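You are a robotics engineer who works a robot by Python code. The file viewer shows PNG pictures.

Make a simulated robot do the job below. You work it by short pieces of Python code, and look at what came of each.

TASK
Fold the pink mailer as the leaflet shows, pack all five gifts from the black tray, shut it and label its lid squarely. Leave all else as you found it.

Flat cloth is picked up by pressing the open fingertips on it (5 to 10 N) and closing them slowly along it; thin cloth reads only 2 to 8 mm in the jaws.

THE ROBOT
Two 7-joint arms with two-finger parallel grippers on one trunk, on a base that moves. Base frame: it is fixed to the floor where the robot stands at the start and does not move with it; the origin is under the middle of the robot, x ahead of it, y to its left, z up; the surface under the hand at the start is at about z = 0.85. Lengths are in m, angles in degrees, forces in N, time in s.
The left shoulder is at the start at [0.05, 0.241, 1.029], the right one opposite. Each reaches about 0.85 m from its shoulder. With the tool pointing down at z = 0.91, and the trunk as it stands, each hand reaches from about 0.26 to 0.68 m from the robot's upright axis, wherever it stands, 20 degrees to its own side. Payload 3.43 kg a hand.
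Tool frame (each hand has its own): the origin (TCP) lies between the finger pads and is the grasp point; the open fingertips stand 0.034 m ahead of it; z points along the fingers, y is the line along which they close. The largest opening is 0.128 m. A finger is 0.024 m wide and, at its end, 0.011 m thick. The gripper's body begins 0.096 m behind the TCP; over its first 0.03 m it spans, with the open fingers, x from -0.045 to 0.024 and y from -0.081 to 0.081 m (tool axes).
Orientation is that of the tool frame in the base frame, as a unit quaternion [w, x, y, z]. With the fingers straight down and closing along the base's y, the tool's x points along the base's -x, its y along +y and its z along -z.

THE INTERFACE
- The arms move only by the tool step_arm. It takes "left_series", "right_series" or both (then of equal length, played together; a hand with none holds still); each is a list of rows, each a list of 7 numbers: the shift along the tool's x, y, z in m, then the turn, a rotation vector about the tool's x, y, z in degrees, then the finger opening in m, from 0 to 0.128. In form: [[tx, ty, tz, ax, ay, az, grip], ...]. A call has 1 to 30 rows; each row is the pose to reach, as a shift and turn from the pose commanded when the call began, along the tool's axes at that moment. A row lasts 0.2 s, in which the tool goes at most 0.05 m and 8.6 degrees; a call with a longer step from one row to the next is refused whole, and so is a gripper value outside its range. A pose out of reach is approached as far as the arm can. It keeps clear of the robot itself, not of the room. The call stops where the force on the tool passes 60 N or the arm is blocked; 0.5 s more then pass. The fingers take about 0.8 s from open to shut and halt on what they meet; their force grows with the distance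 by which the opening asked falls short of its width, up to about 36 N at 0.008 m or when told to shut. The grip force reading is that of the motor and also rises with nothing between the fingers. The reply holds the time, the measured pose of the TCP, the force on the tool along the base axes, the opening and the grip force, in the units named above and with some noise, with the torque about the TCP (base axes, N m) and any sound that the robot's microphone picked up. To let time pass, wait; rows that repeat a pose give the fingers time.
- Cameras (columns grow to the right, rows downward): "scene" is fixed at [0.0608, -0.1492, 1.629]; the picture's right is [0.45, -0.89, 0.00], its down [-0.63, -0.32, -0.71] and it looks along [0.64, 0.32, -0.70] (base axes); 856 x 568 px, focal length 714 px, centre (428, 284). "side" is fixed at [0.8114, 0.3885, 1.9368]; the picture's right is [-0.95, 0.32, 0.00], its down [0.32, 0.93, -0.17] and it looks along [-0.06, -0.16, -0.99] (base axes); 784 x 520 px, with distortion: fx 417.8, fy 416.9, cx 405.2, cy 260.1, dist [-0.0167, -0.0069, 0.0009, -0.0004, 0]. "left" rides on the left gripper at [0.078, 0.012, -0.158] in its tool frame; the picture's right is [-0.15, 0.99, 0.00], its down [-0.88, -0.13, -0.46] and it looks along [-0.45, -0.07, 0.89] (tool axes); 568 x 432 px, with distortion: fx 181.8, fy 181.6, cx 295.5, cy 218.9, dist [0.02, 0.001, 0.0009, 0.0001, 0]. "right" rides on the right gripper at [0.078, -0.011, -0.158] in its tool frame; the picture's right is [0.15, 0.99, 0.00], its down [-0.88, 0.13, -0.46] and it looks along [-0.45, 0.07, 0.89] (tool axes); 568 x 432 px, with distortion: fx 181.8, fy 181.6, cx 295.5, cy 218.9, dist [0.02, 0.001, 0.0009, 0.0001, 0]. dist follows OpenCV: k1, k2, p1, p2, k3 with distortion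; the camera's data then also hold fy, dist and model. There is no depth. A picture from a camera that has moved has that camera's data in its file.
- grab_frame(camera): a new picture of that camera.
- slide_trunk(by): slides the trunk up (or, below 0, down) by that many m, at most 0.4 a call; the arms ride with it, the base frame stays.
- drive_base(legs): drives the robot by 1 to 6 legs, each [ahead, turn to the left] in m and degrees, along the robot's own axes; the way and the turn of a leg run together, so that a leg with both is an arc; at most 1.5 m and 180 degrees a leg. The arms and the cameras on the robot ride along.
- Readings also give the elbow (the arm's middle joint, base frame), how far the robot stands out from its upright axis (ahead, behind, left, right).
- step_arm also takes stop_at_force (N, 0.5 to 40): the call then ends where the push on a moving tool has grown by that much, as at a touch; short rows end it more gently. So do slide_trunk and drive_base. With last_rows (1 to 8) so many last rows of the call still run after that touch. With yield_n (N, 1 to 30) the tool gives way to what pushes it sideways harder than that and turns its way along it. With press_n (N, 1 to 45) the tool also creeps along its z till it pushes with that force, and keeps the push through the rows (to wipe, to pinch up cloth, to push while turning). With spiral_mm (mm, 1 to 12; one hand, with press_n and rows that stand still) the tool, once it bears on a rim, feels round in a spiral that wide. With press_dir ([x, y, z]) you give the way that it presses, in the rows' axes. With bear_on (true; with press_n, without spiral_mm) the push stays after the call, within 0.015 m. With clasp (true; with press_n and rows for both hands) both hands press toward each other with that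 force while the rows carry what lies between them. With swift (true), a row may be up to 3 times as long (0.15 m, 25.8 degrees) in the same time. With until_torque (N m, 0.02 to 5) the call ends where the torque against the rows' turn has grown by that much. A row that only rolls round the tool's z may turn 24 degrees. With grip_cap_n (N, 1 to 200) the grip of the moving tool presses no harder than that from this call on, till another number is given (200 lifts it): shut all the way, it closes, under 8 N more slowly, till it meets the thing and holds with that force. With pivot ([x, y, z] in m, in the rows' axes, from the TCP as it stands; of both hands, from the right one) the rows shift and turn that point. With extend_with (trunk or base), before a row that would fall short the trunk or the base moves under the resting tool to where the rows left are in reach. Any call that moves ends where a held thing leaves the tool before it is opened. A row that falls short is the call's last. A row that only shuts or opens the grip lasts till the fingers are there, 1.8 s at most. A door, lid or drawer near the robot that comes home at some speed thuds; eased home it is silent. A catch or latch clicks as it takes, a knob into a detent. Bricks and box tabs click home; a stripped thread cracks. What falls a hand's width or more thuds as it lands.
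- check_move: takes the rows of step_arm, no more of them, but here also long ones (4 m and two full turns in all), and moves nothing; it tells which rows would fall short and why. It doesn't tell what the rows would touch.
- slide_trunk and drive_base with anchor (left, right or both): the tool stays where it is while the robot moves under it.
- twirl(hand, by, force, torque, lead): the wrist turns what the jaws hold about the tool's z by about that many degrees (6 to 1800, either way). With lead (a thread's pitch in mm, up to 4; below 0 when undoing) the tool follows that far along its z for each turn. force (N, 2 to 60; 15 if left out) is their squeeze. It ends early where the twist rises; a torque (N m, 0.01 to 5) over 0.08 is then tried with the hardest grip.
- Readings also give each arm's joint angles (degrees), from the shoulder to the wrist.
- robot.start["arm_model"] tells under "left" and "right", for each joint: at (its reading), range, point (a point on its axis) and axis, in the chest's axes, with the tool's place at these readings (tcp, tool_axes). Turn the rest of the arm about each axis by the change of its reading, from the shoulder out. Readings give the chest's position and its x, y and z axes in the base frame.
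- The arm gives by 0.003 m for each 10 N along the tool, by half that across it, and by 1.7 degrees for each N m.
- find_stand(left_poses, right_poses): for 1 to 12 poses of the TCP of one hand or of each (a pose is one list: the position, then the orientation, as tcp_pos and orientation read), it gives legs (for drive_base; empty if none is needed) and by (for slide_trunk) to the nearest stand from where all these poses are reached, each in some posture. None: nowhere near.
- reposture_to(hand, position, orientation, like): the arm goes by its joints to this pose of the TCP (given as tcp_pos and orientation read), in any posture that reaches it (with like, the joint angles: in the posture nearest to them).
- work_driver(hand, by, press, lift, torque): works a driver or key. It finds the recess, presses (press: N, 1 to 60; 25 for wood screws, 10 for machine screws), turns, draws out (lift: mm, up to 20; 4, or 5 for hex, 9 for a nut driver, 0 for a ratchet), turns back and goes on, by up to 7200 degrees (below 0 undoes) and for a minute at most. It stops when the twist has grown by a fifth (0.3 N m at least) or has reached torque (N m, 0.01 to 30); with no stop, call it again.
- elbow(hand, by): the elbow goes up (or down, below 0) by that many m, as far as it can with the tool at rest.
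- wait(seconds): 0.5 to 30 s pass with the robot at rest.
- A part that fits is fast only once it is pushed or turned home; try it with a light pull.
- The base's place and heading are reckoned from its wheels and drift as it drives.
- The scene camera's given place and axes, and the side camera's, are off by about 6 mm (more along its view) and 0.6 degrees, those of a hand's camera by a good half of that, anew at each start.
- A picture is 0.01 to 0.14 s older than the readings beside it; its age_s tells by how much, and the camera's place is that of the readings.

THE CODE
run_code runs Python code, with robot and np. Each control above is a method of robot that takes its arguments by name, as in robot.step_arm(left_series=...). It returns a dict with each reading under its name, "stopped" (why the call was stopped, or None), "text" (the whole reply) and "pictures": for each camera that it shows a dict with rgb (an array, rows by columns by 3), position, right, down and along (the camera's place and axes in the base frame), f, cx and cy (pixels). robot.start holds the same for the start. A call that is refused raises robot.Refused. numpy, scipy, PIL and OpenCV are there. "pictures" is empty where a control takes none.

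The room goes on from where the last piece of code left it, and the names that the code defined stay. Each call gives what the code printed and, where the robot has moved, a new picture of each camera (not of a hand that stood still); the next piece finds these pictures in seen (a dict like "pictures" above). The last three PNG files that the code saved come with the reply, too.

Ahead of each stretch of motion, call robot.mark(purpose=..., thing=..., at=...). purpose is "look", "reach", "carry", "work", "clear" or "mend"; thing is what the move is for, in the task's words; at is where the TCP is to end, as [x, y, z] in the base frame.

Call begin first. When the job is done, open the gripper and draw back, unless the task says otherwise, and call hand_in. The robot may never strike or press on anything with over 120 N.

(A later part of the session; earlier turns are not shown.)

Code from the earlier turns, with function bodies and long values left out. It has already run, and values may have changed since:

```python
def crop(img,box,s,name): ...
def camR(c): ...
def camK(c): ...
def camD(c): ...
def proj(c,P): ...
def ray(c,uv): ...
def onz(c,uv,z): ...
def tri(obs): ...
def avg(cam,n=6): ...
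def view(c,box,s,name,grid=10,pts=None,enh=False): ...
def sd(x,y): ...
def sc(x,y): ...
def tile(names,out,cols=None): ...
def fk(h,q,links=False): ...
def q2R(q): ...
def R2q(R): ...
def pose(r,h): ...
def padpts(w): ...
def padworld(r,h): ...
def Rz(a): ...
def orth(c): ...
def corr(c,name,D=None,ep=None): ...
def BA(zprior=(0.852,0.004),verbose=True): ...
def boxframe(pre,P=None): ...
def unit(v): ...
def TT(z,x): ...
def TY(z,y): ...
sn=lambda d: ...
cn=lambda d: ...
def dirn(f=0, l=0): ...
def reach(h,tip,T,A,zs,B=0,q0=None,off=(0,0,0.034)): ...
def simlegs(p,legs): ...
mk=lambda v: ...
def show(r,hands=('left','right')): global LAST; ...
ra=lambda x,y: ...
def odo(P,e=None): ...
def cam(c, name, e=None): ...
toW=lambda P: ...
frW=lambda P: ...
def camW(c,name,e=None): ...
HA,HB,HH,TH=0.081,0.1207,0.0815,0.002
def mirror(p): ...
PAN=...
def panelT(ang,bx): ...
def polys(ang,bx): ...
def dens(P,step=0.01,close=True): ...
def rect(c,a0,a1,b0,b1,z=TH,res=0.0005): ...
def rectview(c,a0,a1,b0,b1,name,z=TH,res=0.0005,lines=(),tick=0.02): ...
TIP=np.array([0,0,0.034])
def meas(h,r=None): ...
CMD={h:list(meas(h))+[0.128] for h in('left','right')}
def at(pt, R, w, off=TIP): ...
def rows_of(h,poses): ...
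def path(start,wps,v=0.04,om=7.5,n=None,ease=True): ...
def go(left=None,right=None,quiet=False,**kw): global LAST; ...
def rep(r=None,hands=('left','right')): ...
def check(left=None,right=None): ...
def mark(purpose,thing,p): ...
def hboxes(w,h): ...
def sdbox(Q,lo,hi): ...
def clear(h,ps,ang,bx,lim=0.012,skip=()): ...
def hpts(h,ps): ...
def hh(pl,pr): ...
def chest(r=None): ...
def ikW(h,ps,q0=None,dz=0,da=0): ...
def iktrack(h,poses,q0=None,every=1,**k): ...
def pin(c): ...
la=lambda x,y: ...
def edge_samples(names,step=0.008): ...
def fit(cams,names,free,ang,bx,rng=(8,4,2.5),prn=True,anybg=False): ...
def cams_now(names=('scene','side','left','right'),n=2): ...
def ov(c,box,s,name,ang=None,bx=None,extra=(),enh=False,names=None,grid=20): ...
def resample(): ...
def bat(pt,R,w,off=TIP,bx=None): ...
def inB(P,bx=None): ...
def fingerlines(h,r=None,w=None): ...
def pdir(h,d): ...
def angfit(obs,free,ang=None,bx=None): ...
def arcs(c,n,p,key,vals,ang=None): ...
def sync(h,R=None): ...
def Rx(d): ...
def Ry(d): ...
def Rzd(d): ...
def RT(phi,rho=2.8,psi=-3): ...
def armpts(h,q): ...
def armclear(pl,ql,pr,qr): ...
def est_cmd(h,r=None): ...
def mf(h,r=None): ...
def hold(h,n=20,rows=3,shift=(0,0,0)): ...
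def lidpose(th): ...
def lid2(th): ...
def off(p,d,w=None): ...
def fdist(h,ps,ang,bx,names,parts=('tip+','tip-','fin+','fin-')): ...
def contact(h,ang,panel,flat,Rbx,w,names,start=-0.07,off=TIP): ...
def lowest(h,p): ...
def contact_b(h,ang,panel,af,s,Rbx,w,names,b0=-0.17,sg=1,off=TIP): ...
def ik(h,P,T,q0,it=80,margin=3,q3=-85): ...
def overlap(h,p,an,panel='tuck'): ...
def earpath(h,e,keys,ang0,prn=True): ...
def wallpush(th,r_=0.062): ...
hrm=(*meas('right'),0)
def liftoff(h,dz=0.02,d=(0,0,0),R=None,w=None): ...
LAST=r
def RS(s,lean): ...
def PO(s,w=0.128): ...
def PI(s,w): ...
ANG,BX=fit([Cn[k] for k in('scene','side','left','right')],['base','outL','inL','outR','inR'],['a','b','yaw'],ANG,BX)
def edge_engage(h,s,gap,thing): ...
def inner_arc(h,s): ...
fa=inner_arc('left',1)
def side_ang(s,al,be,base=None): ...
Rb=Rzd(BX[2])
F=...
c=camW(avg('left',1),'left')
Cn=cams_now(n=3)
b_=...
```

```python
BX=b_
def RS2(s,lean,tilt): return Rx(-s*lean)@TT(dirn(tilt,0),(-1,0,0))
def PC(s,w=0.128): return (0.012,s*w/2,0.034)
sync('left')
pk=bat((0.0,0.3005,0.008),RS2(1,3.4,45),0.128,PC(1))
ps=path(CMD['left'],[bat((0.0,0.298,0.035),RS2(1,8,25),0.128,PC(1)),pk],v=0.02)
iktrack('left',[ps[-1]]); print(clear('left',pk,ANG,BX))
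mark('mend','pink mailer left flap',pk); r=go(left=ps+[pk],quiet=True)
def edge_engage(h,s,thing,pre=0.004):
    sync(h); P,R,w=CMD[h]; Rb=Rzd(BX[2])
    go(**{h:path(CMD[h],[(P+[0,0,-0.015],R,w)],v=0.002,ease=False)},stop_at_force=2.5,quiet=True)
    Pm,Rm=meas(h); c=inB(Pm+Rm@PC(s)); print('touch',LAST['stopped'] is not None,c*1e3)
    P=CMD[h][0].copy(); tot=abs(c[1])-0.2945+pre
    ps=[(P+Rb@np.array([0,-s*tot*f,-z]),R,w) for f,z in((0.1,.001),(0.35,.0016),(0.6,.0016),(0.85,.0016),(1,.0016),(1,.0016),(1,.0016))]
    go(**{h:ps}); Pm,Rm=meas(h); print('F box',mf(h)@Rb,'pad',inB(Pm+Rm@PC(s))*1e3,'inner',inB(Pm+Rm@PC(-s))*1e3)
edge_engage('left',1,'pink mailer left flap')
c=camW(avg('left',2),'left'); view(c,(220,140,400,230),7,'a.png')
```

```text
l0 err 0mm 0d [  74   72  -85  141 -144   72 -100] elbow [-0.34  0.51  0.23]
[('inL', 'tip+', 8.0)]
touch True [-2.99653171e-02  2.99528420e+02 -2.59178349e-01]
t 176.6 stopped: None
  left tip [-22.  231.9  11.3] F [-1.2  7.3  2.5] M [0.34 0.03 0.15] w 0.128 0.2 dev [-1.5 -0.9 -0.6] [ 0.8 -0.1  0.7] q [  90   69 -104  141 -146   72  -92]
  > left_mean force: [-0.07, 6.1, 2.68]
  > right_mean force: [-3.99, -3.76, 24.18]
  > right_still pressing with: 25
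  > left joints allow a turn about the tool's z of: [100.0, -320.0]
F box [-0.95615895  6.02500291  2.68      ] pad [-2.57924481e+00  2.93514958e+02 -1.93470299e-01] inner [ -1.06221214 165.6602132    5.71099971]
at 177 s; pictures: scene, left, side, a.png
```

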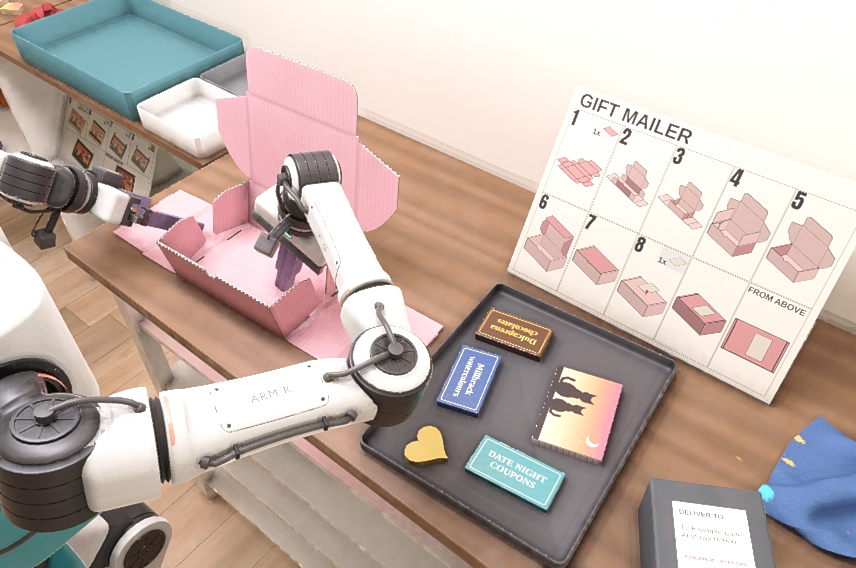

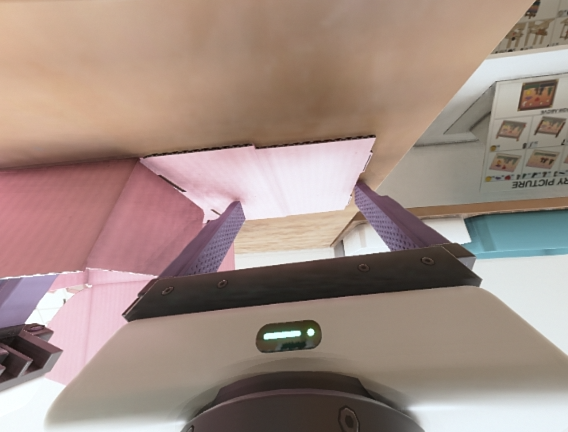

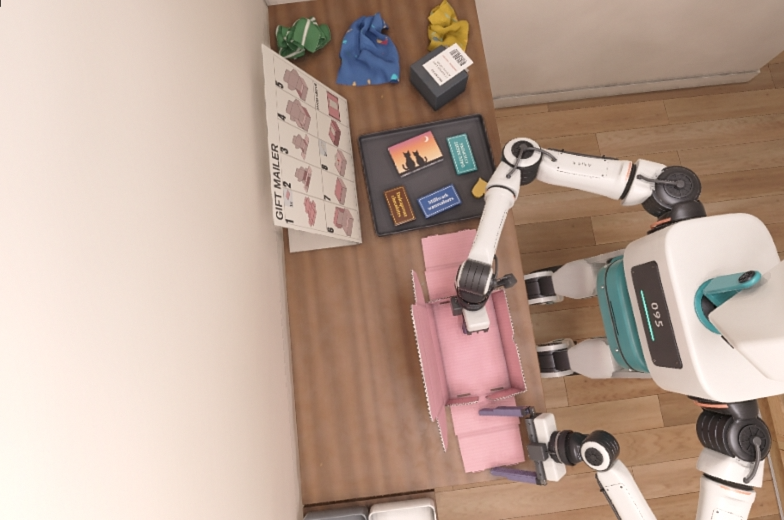

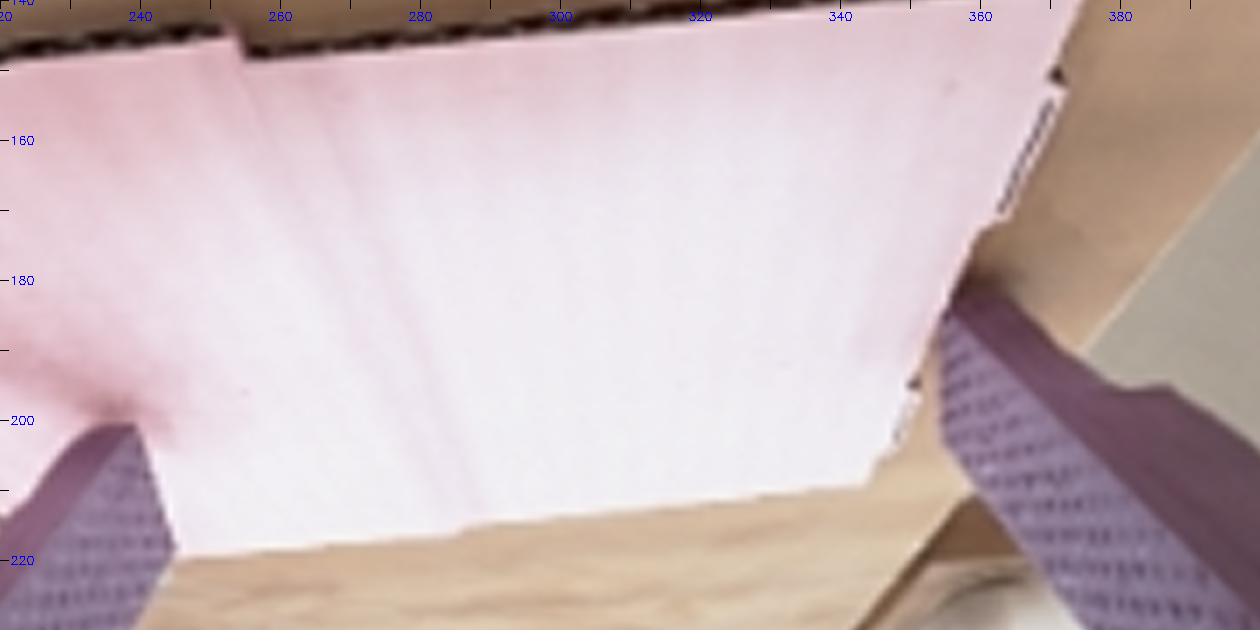

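```python
def inner_arc(h,s,tilt0=45):
    P,R,w=CMD[h]; c0=inB(P+R@PC(s))
    e=lambda d:np.array([0,s*cn(d),sn(d)])
    pre=lambda be:np.interp(be,[0,3,12,40],[0.004,0.0045,0.0065,0.007])
    E=lambda be:np.array([0,s*0.204,0.0012])+0.0075*e(be/2)+(0.0828-pre(be))*e(be)+0.0008*e(be-90)
    sh=np.array([c0[0],c0[1],0.0001])-E(0)
    lean=lambda be:np.interp(be,[0,15,50,110,130],[3.4,5,16,30,33])
    tilt=lambda be:np.interp(be,[0,40,110],[tilt0,tilt0,tilt0-18])
    return lambda be:bat(E(be)+sh,RS2(s,lean(be),tilt(be)),0.128,PC(s))
fa=inner_arc('left',1); Rb=Rzd(BX[2])
print([(b,clear('left',fa(b),side_ang(1,0,b),BX,skip=('inL',))[:1],hh(fa(b),hrm)) for b in(20,35,45,60,75,90,110)])
mark('work','pink mailer left inner wall',fa(110))
for i,bs in enumerate(((0,1,2.5,5,8,11,13,13,13),(15,19,24,29,33,35,35,35))):
    r=go(left=[fa(b) for b in bs],quiet=True); F=mf('left')@Rb; Pm,Rm=meas('left'); print(bs[-1],'F box',F.round(2),'pad',(inB(Pm+Rm@PC(1))*1e3).round(1),'cmd',(inB(CMD['left'][0]+CMD['left'][1]@PC(1))*1e3).round(1))
    c=camW(avg('left',1),'left'); ov(c,(120,60,420,260),2.8,'t%d.jpg'%(i+1),ang=side_ang(1,0,bs[-1]),names=['outL','inL','topL'])
    if np.linalg.norm(F)<2: break
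tile(['t1.jpg','t2.jpg'][:i+1],'a.png')
```

```text
[(20, [], 164), (35, [], 156), (45, [], 147), (60, [], 131), (75, [], 116), (90, [], 97), (110, [], 75)]
13 F box [-0.39 10.26  1.36] pad [ -0.9 293.   19.5] cmd [1.000e-01 2.861e+02 1.810e+01]
35 F box [-0.9   8.22  3.87] pad [ -2.2 278.9  48.9] cmd [1.000e-01 2.739e+02 4.600e+01]
at 180 s; pictures: scene, left, side, a.png
```

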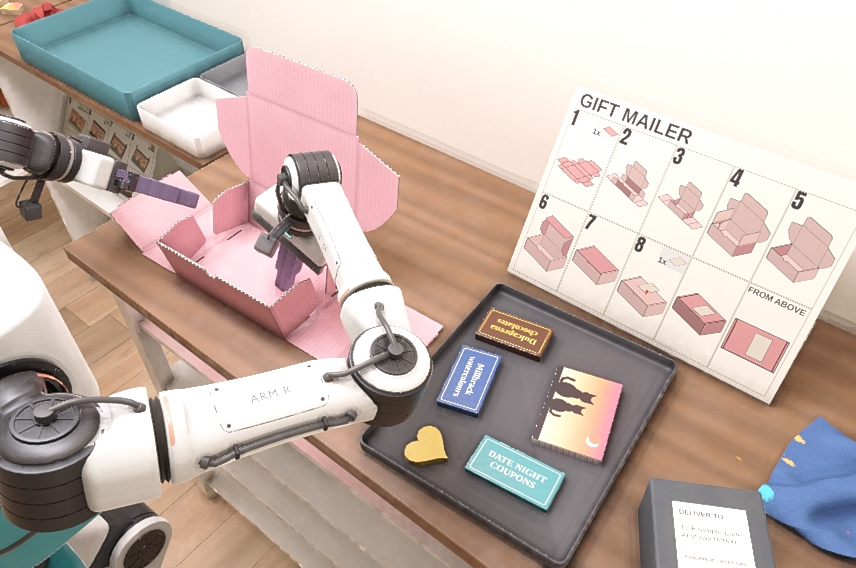

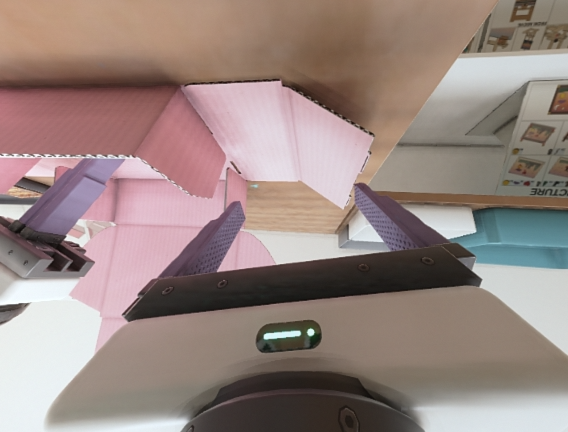

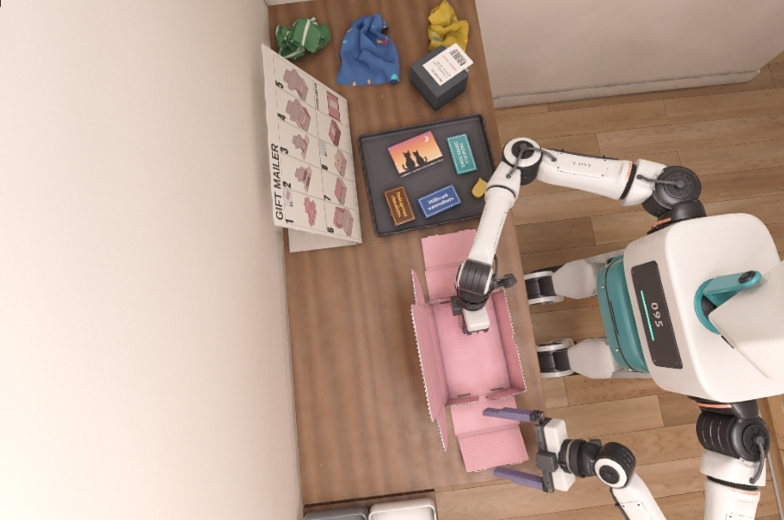

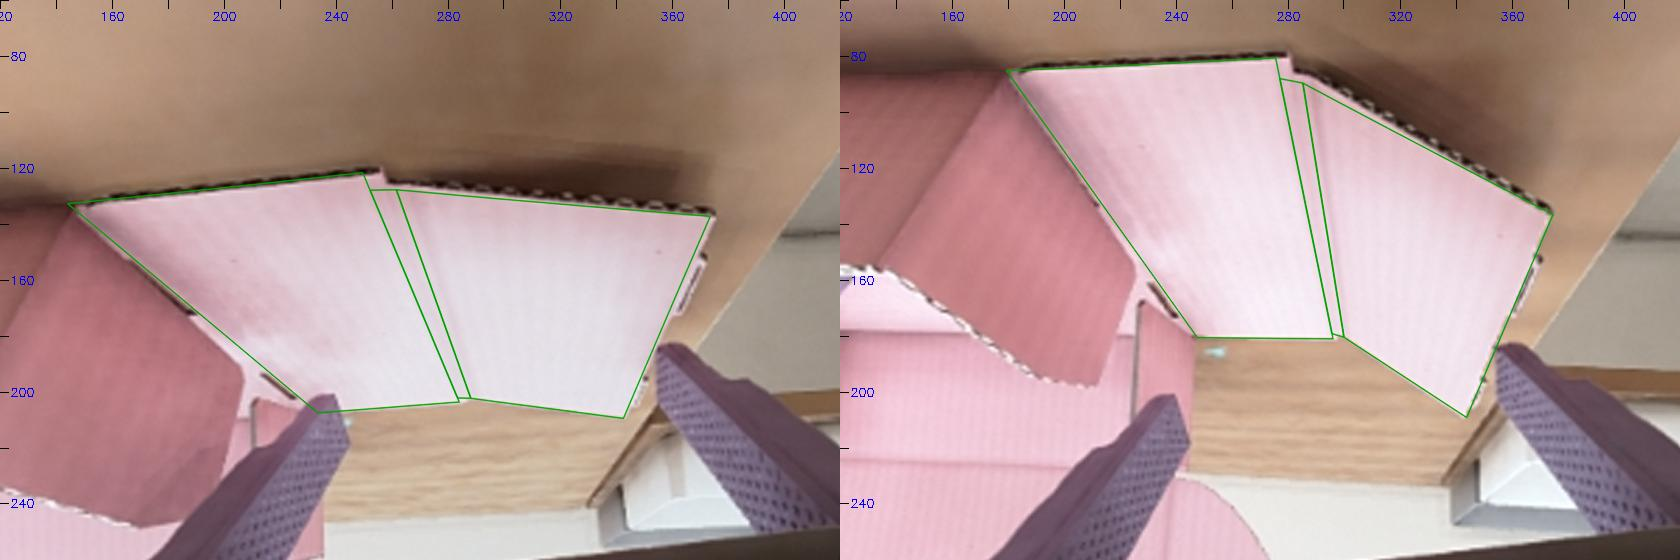

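```python
r=go(left=[fa(b) for b in(38,44,51,58,65,72,79,86,93,100,106,111,114,114,114)]); F=mf('left')@Rb; Pm,Rm=meas('left'); print('F box',F.round(2),'pad',(inB(Pm+Rm@PC(1))*1e3).round(1))
c=camW(avg('left',2),'left'); ov(c,(150,20,450,260),4,'a.png',ang=side_ang(1,0,114),names=['outL','inL','topL'])
```

```text
t 183.3 stopped: None
  left tip [-13.3 128.7 113.6] F [0.8 0.5 0.1] M [-0.02 -0.    0.01] w 0.128 0.0 dev [-1.2  0.7 -0.3] [ 0.2  0.2 -0.1] q [ 101   65  -89  126  -93   58 -106]
  > left_mean force: [-0.27, -0.08, -0.2]
  > right_mean force: [-4.63, -2.04, 23.73]
  > right_still pressing with: 25
  > left joints allow a turn about the tool's z of: [60.0, -270.0]
F box [-0.26 -0.12 -0.2 ] pad [ -1.2 179.   76.5]
at 183 s; pictures: scene, left, side, a.png
```

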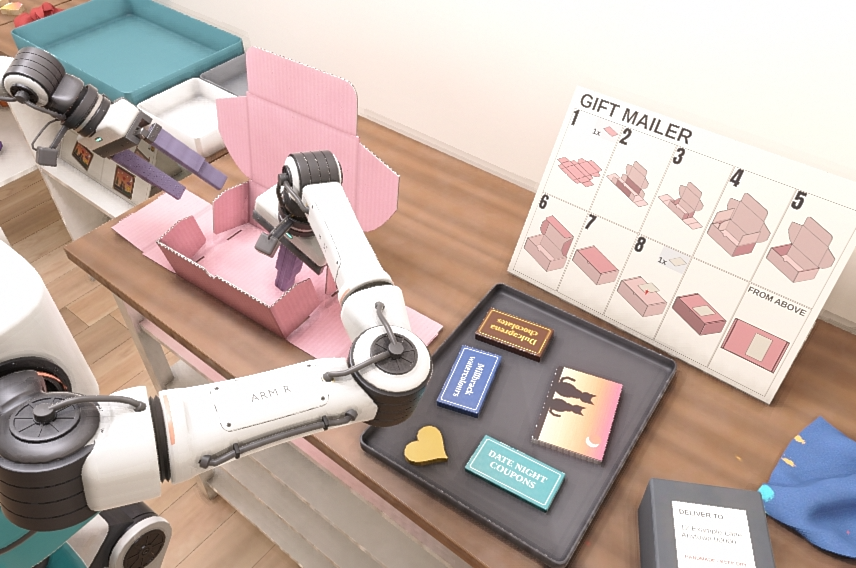

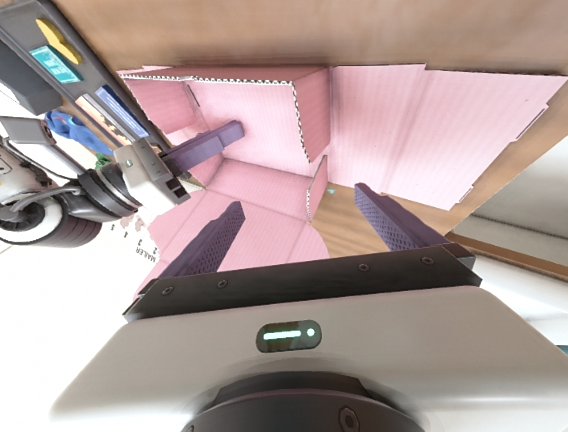

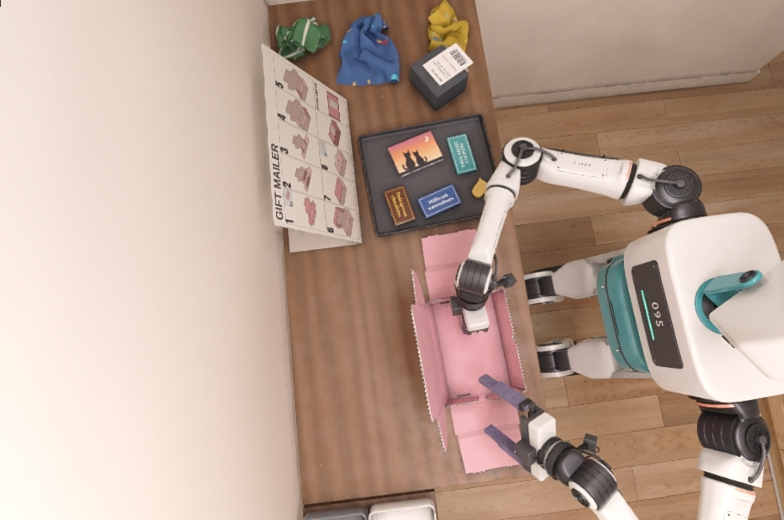

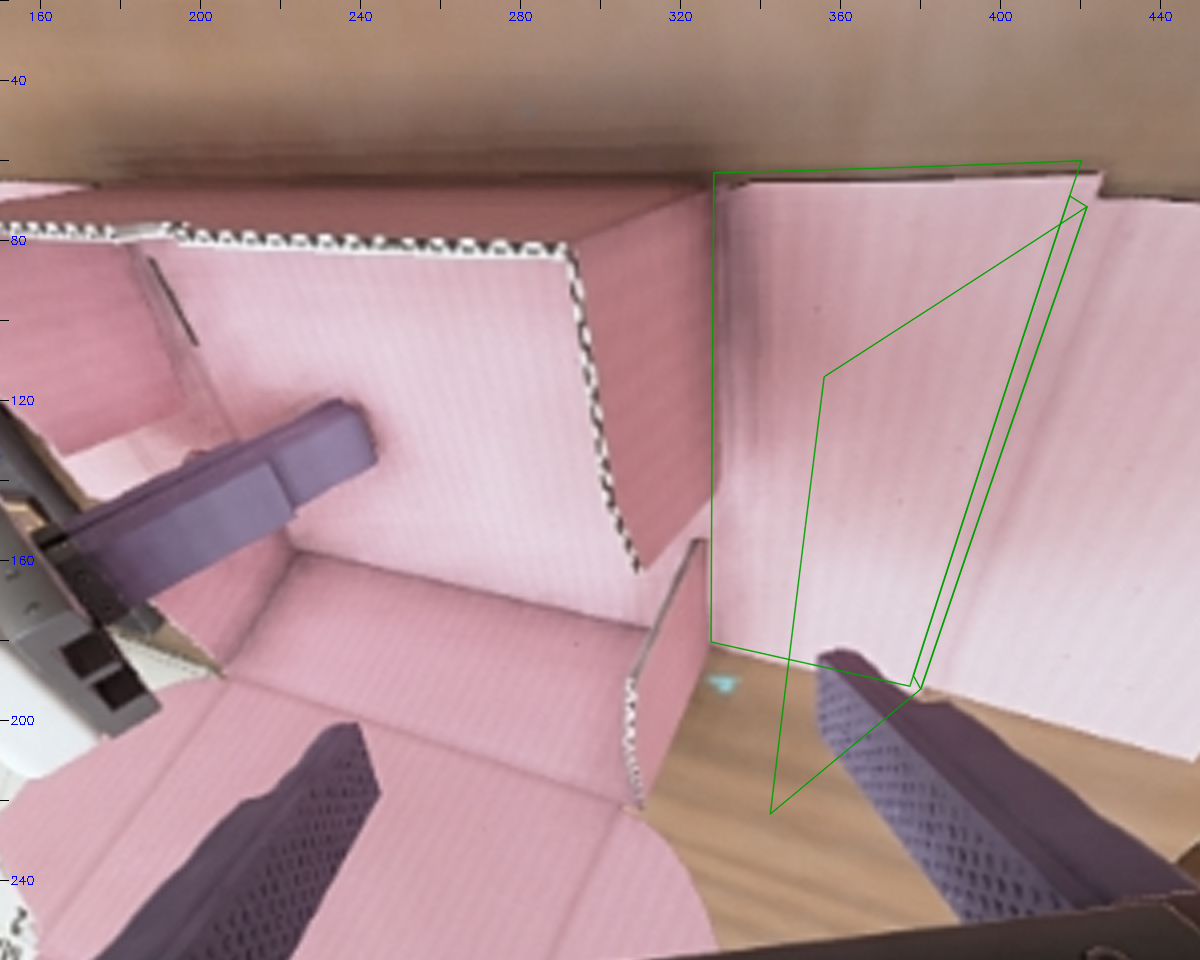

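```python
Cn=cams_now(n=3)
ANG,BX=fit([Cn[k] for k in('scene','side','right')],['base','outL','outR','inR'],['a','b','yaw'],ANG,BX)
for k in ('scene','left'): a_,_=fit([Cn[k]],['inL'],['inL'],dict(ANG,inL=8),BX,rng=(8,4,2.5))
a_,_=fit([Cn['scene']],['inL','outL'],['inL','outL'],dict(ANG,inL=8),BX,rng=(8,4,2.5))
ov(Cn['scene'],(100,165,230,270),7,'t1.jpg',names=['outL','inL','topL'],ang=a_); ov(Cn['left'],(400,50,568,230),4,'t2.jpg',names=['outL','inL','topL'],ang=a_); tile(['t1.jpg','t2.jpg'],'a.png')
```

```text
fit {'a': -16.36, 'b': 2.0, 'yaw': 3.42} n [11, 20, 10] med res 0.39
fit {'inL': 7.35} n [24] med res 0.49
fit {'inL': 11.69} n [21] med res 0.86
fit {'inL': 1.77, 'outL': 2.44} n [25] med res 0.27
at 183 s; pictures: a.png
```

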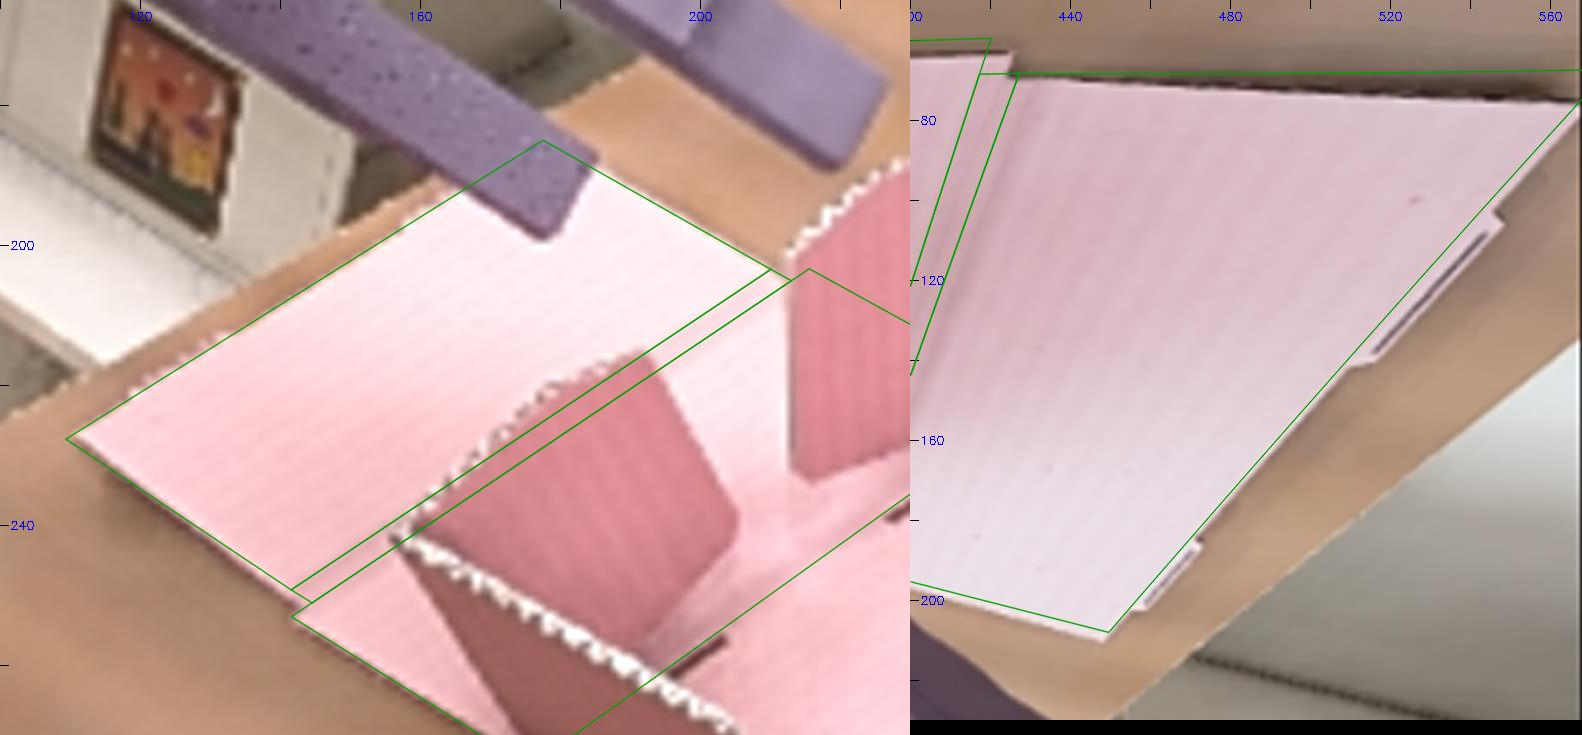

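```python
ANG.update(outL=1,inL=5)
def IO(s,w): return (0,-s*(w/2+0.010),0.034)   # inner finger's outer tip corner
W1=0.07
def sweep1(h,s,keys,prn=True,other=None):
    n='inL' if s>0 else 'inR'; out=[]; q=LAST[h+'_joint angles']
    for al,be,d,lean in keys:
        an=side_ang(s,al,be); p,sv=contact(h,an,n,(0,s*(0.2115+d)),RS(s,lean),W1,[n],start=-0.03,off=IO(s,W1)); out.append(p)
        q,er,eo,el=ikW(h,p,q); c=inB(p[0]+p[1]@IO(s,W1)); o=inB(p[0]+p[1]@PO(s,W1))
        if prn: print(al,be,'s',round(sv*1e3,1),'tip',(c[1:]*1e3).round(1),'outer',(o[1:]*1e3).round(),'ik',round(er*1e3),q.round(),clear(h,p,an,BX,skip=(n,))[:2],hh(p,other) if h=='left' else hh(other,p))
    return out
def sweep2(h,s,keys,prn=True,other=None,bo=0.1232):
    n='inL' if s>0 else 'inR'; out=[]; q=LAST[h+'_joint angles']
    for be,d,lean in keys:
        an=side_ang(s,90,be); T=panelT(an,[0,0,0])[n]; I=T[0]@np.array([0,s*(0.2115+d),-0.0012])+T[1]
        w=(bo-s*I[1])/cn(lean); p=bat(I,RS(s,lean),w,PI(s,w)); out.append(p); o=inB(p[0]+p[1]@PO(s,w))
        q,er,eo,el=ikW(h,p,q)
        if prn: print(be,'I',(I[1:]*1e3).round(1),'w',round(w*1e3,1),'outer',(o[1:]*1e3).round(),'ik',round(er*1e3),q.round(),clear(h,p,an,BX)[:3],hh(p,other) if h=='left' else hh(other,p))
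    return out
K1=[(4,10,0.0795,17),(10,17,0.0775,22),(18,19,0.075,28),(28,20,0.073,32),(40,20,0.071,34),(55,20,0.070,34),(70,20,0.070,33),(82,20,0.071,32),(90,24,0.072,31),(91,45,0.069,31),(90,68,0.063,31)]
S1=sweep1('left',1,K1,other=hrm)
K2=[(88,0.056,30),(104,0.057,26),(120,0.057,20),(136,0.057,13),(150,0.057,7),(162,0.057,3),(171,0.057,0),(178,0.057,0)]
S2=sweep2('left',1,K2,other=hrm)
e0=bat((0,0.2995,0.0045),RS(1,15),W1,IO(1,W1)); print('start',inB(e0[0]+e0[1]@PI(1,W1))*1e3,inB(e0[0]+e0[1]@PO(1,W1))*1e3,e0[0]+e0[1]@PO(1,W1),clear('left',e0,ANG,BX))
```

```text
4 10 s -10.7 tip [290.9  16.8] outer [367.  -7.] ik 0 [  86.   70.  -85.   92.  -76.   85. -156.] [] 305
10 17 s -7.9 tip [282.5  46. ] outer [357.  16.] ik 0 [  89.   70.  -84.   91.  -70.   86. -157.] [] 308
18 19 s -6.2 tip [270.2  70.4] outer [341.  33.] ik 0 [  89.   71.  -84.   89.  -64.   86. -159.] [] 294
28 20 s -3.9 tip [251.9  96.3] outer [320.  54.] ik 0 [  91.   70.  -84.   89.  -60.   86. -158.] [] 270
40 20 s -2.0 tip [226.5 120.8] outer [293.  76.] ik 0 [  94.   69.  -84.   91.  -58.   85. -154.] [] 240
55 20 s -1.5 tip [191.2 143.3] outer [257.  99.] ik 0 [  97.   66.  -84.   93.  -57.   84. -148.] [] 203
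70 20 s -1.2 tip [151.7 156.7] outer [219. 113.] ik 0 [ 100.   61.  -85.   95.  -58.   83. -141.] [] 163
82 20 s -1.7 tip [118.9 160.8] outer [187. 118.] ik 0 [ 101.   57.  -85.   96.  -59.   81. -136.] [] 131
90 24 s -1.3 tip [ 91.  157.9] outer [160. 117.] ik 0 [ 101.   53.  -85.   97.  -61.   80. -132.] [] 102
91 45 s -0.4 tip [ 66.9 139.4] outer [135.  98.] ik 0 [  98.   51.  -85.   99.  -63.   76. -130.] [] 80
90 68 s -2.5 tip [ 59.  116.4] outer [128.  75.] ik 0 [  95.   50.  -85.  100.  -66.   74. -129.] [('earFL', 'tip+', 4.1), ('earBL', 'tip+', 5.3)] 80
88 I [59.6 92.8] w 73.5 outer [123.  56.] ik 0 [  93.   49.  -85.  100.  -68.   73. -128.] [('earFL', 'tip+', 0.2), ('earBL', 'tip+', 0.5), ('inL', 'tip-', 1.3)] 76
104 I [59.2 76.3] w 71.2 outer [123.  45.] ik 0 [  92.   47.  -85.  100.  -72.   75. -125.] [('earFL', 'tip+', -1.4), ('earBL', 'tip+', 0.8), ('inL', 'tip-', 1.8)] 81
120 I [64.2 60.6] w 62.7 outer [123.  39.] ik 0 [  93.   43.  -85.  100.  -77.   79. -122.] [('earFL', 'tip+', -2.4), ('earBL', 'tip+', 0.9), ('inL', 'tip-', 1.8)] 84
136 I [73.3 46.9] w 51.2 outer [123.  35.] ik 0 [  93.   39.  -85.   98.  -81.   85. -118.] [('earFL', 'tip+', -3.0), ('earBL', 'tip+', 0.6), ('inL', 'tip-', 1.6)] 67
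150 I [83.9 37.5] w 39.6 outer [123.  33.] ik 0 [  93.   36.  -86.   97.  -84.   90. -116.] [('earFL', 'tip+', -3.0), ('earBL', 'tip+', 0.7), ('inL', 'tip-', 1.3)] 53
162 I [94.5 31.6] w 28.7 outer [123.  30.] ik 0 [  93.   34.  -86.   96.  -86.   93. -115.] [('earFL', 'tip+', -3.2), ('earBL', 'tip+', 0.6), ('inL', 'tip-', 0.9)] 46
171 I [103.1  28.8] w 20.1 outer [123.  29.] ik 0 [  93.   32.  -86.   96.  -87.   95. -114.] [('earFL', 'tip+', -3.5), ('earBL', 'tip+', 0.5), ('earBL', 'fin+', 0.5)] 43
178 I [110.   27.5] w 13.2 outer [123.  28.] ik 0 [  93.   33.  -86.   96.  -87.   95. -114.] [('earFL', 'tip+', -3.5), ('inL', 'tip-', 0.3), ('earBL', 'tip+', 0.5)] 46
start [-9.23064083e-16  3.09159258e+02  1.91180955e+00] [ 3.24792191e-16  3.76774066e+02 -1.62055236e+01] [-0.03882447  0.37810411 -0.01620552] [('inL', 'tip-', 4.6)]
at 183 s; pictures: none, as the robot has not moved
```

```python
import inspect
print('PAN',{k:v for k,v in PAN.items()})
print('ANG',ANG,'BX',BX,'TH',TH,'TIP',TIP)
print('K1',K1);print('K2',K2)
def shw(p,s=1): 
    return (inB(p[0]+p[1]@TIP)*1e3).round(1), (inB(p[0]+p[1]@IO(s,p[2]))*1e3).round(1), round(p[2]*1e3,1)
print('e0',shw(e0))
for p in S1: print(shw(p))
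for p in S2: print(shw(p))
rep()
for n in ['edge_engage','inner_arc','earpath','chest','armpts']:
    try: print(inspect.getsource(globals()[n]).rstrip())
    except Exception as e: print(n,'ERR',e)
```

```text
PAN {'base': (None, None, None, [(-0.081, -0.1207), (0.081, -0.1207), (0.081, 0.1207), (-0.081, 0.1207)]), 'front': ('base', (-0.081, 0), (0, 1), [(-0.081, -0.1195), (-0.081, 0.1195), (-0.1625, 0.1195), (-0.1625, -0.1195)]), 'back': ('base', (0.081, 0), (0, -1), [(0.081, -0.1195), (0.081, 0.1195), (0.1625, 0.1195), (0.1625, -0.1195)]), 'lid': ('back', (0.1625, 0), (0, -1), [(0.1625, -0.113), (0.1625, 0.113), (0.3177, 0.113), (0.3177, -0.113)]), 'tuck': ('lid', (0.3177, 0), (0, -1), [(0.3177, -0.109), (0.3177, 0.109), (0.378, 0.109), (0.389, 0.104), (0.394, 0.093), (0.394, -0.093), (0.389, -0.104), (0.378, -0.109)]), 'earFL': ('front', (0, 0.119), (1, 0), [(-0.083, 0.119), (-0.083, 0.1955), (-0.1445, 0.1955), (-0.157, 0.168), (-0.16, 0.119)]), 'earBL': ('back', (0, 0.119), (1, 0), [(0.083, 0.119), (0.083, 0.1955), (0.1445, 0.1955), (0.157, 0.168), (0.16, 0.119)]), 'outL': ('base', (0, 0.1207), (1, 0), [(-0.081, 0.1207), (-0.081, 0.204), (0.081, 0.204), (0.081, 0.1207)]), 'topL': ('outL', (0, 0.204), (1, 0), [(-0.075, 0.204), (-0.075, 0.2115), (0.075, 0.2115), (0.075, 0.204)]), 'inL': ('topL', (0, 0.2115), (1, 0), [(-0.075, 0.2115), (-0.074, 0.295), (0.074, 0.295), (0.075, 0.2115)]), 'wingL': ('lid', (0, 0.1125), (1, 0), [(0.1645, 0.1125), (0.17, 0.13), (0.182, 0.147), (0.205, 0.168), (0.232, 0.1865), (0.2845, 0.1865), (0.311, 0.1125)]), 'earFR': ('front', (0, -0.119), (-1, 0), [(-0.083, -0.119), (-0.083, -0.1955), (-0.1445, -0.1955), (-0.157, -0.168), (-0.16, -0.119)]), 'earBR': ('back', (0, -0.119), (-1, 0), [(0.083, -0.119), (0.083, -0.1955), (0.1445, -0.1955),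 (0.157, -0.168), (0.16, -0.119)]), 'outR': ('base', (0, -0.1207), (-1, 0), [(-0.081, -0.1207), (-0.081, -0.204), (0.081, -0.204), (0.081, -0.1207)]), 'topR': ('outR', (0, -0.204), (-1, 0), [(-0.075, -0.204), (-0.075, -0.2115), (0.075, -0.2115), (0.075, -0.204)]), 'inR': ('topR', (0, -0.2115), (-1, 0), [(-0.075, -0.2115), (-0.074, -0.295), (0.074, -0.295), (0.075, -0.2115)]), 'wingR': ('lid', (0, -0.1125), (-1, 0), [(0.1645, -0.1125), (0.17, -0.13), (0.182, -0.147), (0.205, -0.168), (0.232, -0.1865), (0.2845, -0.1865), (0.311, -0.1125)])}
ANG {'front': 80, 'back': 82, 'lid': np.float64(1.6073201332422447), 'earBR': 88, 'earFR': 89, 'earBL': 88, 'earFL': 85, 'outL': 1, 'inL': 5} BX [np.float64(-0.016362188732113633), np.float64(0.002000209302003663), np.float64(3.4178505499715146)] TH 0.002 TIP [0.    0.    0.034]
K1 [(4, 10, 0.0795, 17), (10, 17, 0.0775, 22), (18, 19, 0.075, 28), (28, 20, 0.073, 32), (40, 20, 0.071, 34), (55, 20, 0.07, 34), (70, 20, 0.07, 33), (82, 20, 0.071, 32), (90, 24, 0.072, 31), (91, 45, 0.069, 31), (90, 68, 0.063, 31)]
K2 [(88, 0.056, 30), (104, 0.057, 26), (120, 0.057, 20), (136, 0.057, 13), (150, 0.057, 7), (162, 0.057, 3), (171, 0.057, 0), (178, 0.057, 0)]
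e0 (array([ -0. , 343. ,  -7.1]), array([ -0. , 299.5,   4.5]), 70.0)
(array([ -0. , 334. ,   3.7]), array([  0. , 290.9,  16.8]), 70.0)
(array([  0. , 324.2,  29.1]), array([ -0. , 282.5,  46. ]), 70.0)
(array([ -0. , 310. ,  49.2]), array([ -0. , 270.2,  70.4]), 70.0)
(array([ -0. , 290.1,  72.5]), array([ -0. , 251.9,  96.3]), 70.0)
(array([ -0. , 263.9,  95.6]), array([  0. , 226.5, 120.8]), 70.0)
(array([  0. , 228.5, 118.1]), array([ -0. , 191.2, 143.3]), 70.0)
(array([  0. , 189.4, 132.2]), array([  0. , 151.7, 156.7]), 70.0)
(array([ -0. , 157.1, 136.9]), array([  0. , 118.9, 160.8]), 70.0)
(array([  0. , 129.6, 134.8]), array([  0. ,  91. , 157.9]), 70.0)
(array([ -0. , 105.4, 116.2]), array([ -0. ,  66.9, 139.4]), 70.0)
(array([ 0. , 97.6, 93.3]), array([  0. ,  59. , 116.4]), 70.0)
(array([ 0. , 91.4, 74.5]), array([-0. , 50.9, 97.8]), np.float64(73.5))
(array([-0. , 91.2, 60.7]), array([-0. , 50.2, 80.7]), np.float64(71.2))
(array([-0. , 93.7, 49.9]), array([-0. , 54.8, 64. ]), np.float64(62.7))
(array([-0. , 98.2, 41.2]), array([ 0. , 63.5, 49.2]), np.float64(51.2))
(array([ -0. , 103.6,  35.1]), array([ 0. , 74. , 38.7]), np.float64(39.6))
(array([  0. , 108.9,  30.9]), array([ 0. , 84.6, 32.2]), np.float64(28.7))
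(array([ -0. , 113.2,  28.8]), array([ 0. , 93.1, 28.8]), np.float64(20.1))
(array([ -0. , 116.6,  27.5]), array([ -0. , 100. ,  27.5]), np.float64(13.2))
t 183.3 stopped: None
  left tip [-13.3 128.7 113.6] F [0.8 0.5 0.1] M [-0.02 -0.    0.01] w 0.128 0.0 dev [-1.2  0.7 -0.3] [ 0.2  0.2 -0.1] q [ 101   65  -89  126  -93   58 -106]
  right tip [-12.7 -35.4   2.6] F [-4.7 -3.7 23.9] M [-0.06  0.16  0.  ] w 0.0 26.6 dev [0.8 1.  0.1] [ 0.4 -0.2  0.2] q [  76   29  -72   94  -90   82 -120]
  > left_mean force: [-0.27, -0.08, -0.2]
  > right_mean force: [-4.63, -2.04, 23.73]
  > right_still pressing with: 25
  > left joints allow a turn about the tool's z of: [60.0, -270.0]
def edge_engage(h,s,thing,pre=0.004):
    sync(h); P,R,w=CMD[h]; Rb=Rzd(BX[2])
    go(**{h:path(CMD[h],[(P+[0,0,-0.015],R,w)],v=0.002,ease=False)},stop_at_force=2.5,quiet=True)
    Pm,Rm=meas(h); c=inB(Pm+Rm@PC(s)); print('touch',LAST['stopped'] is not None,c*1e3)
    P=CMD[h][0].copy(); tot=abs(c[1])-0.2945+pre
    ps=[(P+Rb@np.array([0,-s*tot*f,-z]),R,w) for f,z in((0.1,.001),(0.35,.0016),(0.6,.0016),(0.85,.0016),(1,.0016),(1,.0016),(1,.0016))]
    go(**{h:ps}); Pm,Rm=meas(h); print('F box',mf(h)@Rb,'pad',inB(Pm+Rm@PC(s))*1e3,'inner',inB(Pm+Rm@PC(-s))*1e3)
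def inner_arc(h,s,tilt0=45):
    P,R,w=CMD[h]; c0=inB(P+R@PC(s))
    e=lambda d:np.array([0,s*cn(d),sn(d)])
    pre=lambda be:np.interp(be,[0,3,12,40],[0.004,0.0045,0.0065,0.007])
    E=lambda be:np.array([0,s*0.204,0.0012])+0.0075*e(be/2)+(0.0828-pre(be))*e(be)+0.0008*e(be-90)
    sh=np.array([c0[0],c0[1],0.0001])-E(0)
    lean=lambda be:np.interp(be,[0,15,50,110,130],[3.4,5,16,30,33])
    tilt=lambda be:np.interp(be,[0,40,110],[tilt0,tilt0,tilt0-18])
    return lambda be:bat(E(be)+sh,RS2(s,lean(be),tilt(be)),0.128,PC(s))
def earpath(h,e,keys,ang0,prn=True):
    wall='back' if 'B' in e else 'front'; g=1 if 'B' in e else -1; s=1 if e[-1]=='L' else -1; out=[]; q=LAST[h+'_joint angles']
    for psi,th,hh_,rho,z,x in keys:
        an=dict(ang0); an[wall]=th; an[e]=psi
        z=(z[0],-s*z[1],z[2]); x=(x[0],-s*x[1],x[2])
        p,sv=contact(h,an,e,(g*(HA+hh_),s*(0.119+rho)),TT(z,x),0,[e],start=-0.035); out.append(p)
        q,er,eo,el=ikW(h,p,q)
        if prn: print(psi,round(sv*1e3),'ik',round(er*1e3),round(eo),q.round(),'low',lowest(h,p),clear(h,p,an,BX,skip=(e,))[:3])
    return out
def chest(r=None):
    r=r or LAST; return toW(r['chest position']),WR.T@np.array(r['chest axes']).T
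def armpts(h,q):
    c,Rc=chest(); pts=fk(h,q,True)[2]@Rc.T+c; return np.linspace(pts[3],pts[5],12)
at 183 s; pictures: none, as the robot has not moved
```

```python
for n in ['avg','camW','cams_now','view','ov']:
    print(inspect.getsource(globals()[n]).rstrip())
C=cams_now(['scene','side','left'],3)
print(type(C))
```

```text
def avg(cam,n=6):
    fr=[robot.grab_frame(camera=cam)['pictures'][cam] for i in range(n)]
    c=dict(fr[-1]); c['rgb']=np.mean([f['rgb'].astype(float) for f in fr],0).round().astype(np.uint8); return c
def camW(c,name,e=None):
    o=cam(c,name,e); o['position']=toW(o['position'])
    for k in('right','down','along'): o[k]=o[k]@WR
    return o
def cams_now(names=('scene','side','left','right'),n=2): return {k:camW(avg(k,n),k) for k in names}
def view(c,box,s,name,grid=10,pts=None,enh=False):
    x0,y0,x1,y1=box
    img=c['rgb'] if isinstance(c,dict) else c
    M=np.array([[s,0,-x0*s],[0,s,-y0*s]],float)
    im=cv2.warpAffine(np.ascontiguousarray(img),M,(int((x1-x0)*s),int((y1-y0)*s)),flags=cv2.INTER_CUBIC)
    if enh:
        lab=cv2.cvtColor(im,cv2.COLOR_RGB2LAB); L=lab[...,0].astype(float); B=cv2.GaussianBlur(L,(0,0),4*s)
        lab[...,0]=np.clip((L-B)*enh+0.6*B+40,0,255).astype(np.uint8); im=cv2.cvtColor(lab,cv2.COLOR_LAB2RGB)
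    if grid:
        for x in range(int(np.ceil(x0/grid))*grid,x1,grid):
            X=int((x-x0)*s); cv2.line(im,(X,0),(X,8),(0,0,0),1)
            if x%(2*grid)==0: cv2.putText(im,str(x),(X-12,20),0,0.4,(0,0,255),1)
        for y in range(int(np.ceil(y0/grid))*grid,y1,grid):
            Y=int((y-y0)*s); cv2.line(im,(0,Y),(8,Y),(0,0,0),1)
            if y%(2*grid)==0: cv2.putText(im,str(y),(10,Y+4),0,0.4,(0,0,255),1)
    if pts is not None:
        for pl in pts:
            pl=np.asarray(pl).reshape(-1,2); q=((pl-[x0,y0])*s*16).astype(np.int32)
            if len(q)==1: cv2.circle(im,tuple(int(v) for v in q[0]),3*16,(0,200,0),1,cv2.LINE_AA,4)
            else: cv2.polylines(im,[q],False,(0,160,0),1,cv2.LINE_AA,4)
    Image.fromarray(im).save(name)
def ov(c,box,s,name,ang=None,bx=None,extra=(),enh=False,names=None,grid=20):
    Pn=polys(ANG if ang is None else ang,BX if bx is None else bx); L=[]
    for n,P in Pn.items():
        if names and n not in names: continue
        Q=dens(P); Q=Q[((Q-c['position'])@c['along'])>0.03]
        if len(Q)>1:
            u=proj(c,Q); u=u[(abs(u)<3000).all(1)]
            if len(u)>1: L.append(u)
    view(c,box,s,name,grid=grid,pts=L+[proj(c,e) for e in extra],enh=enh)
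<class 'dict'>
at 183 s; pictures: none, as the robot has not moved
```

```python
ov(C['scene'],(0,0,856,568),1.4,'a.png',grid=50)
ov(C['side'],(200,100,700,520),2.4,'b.png',grid=50)
ov(C['left'],(0,0,568,432),2,'c.png',grid=50)
```

```text
at 183 s; pictures: a.png, b.png, c.png
```

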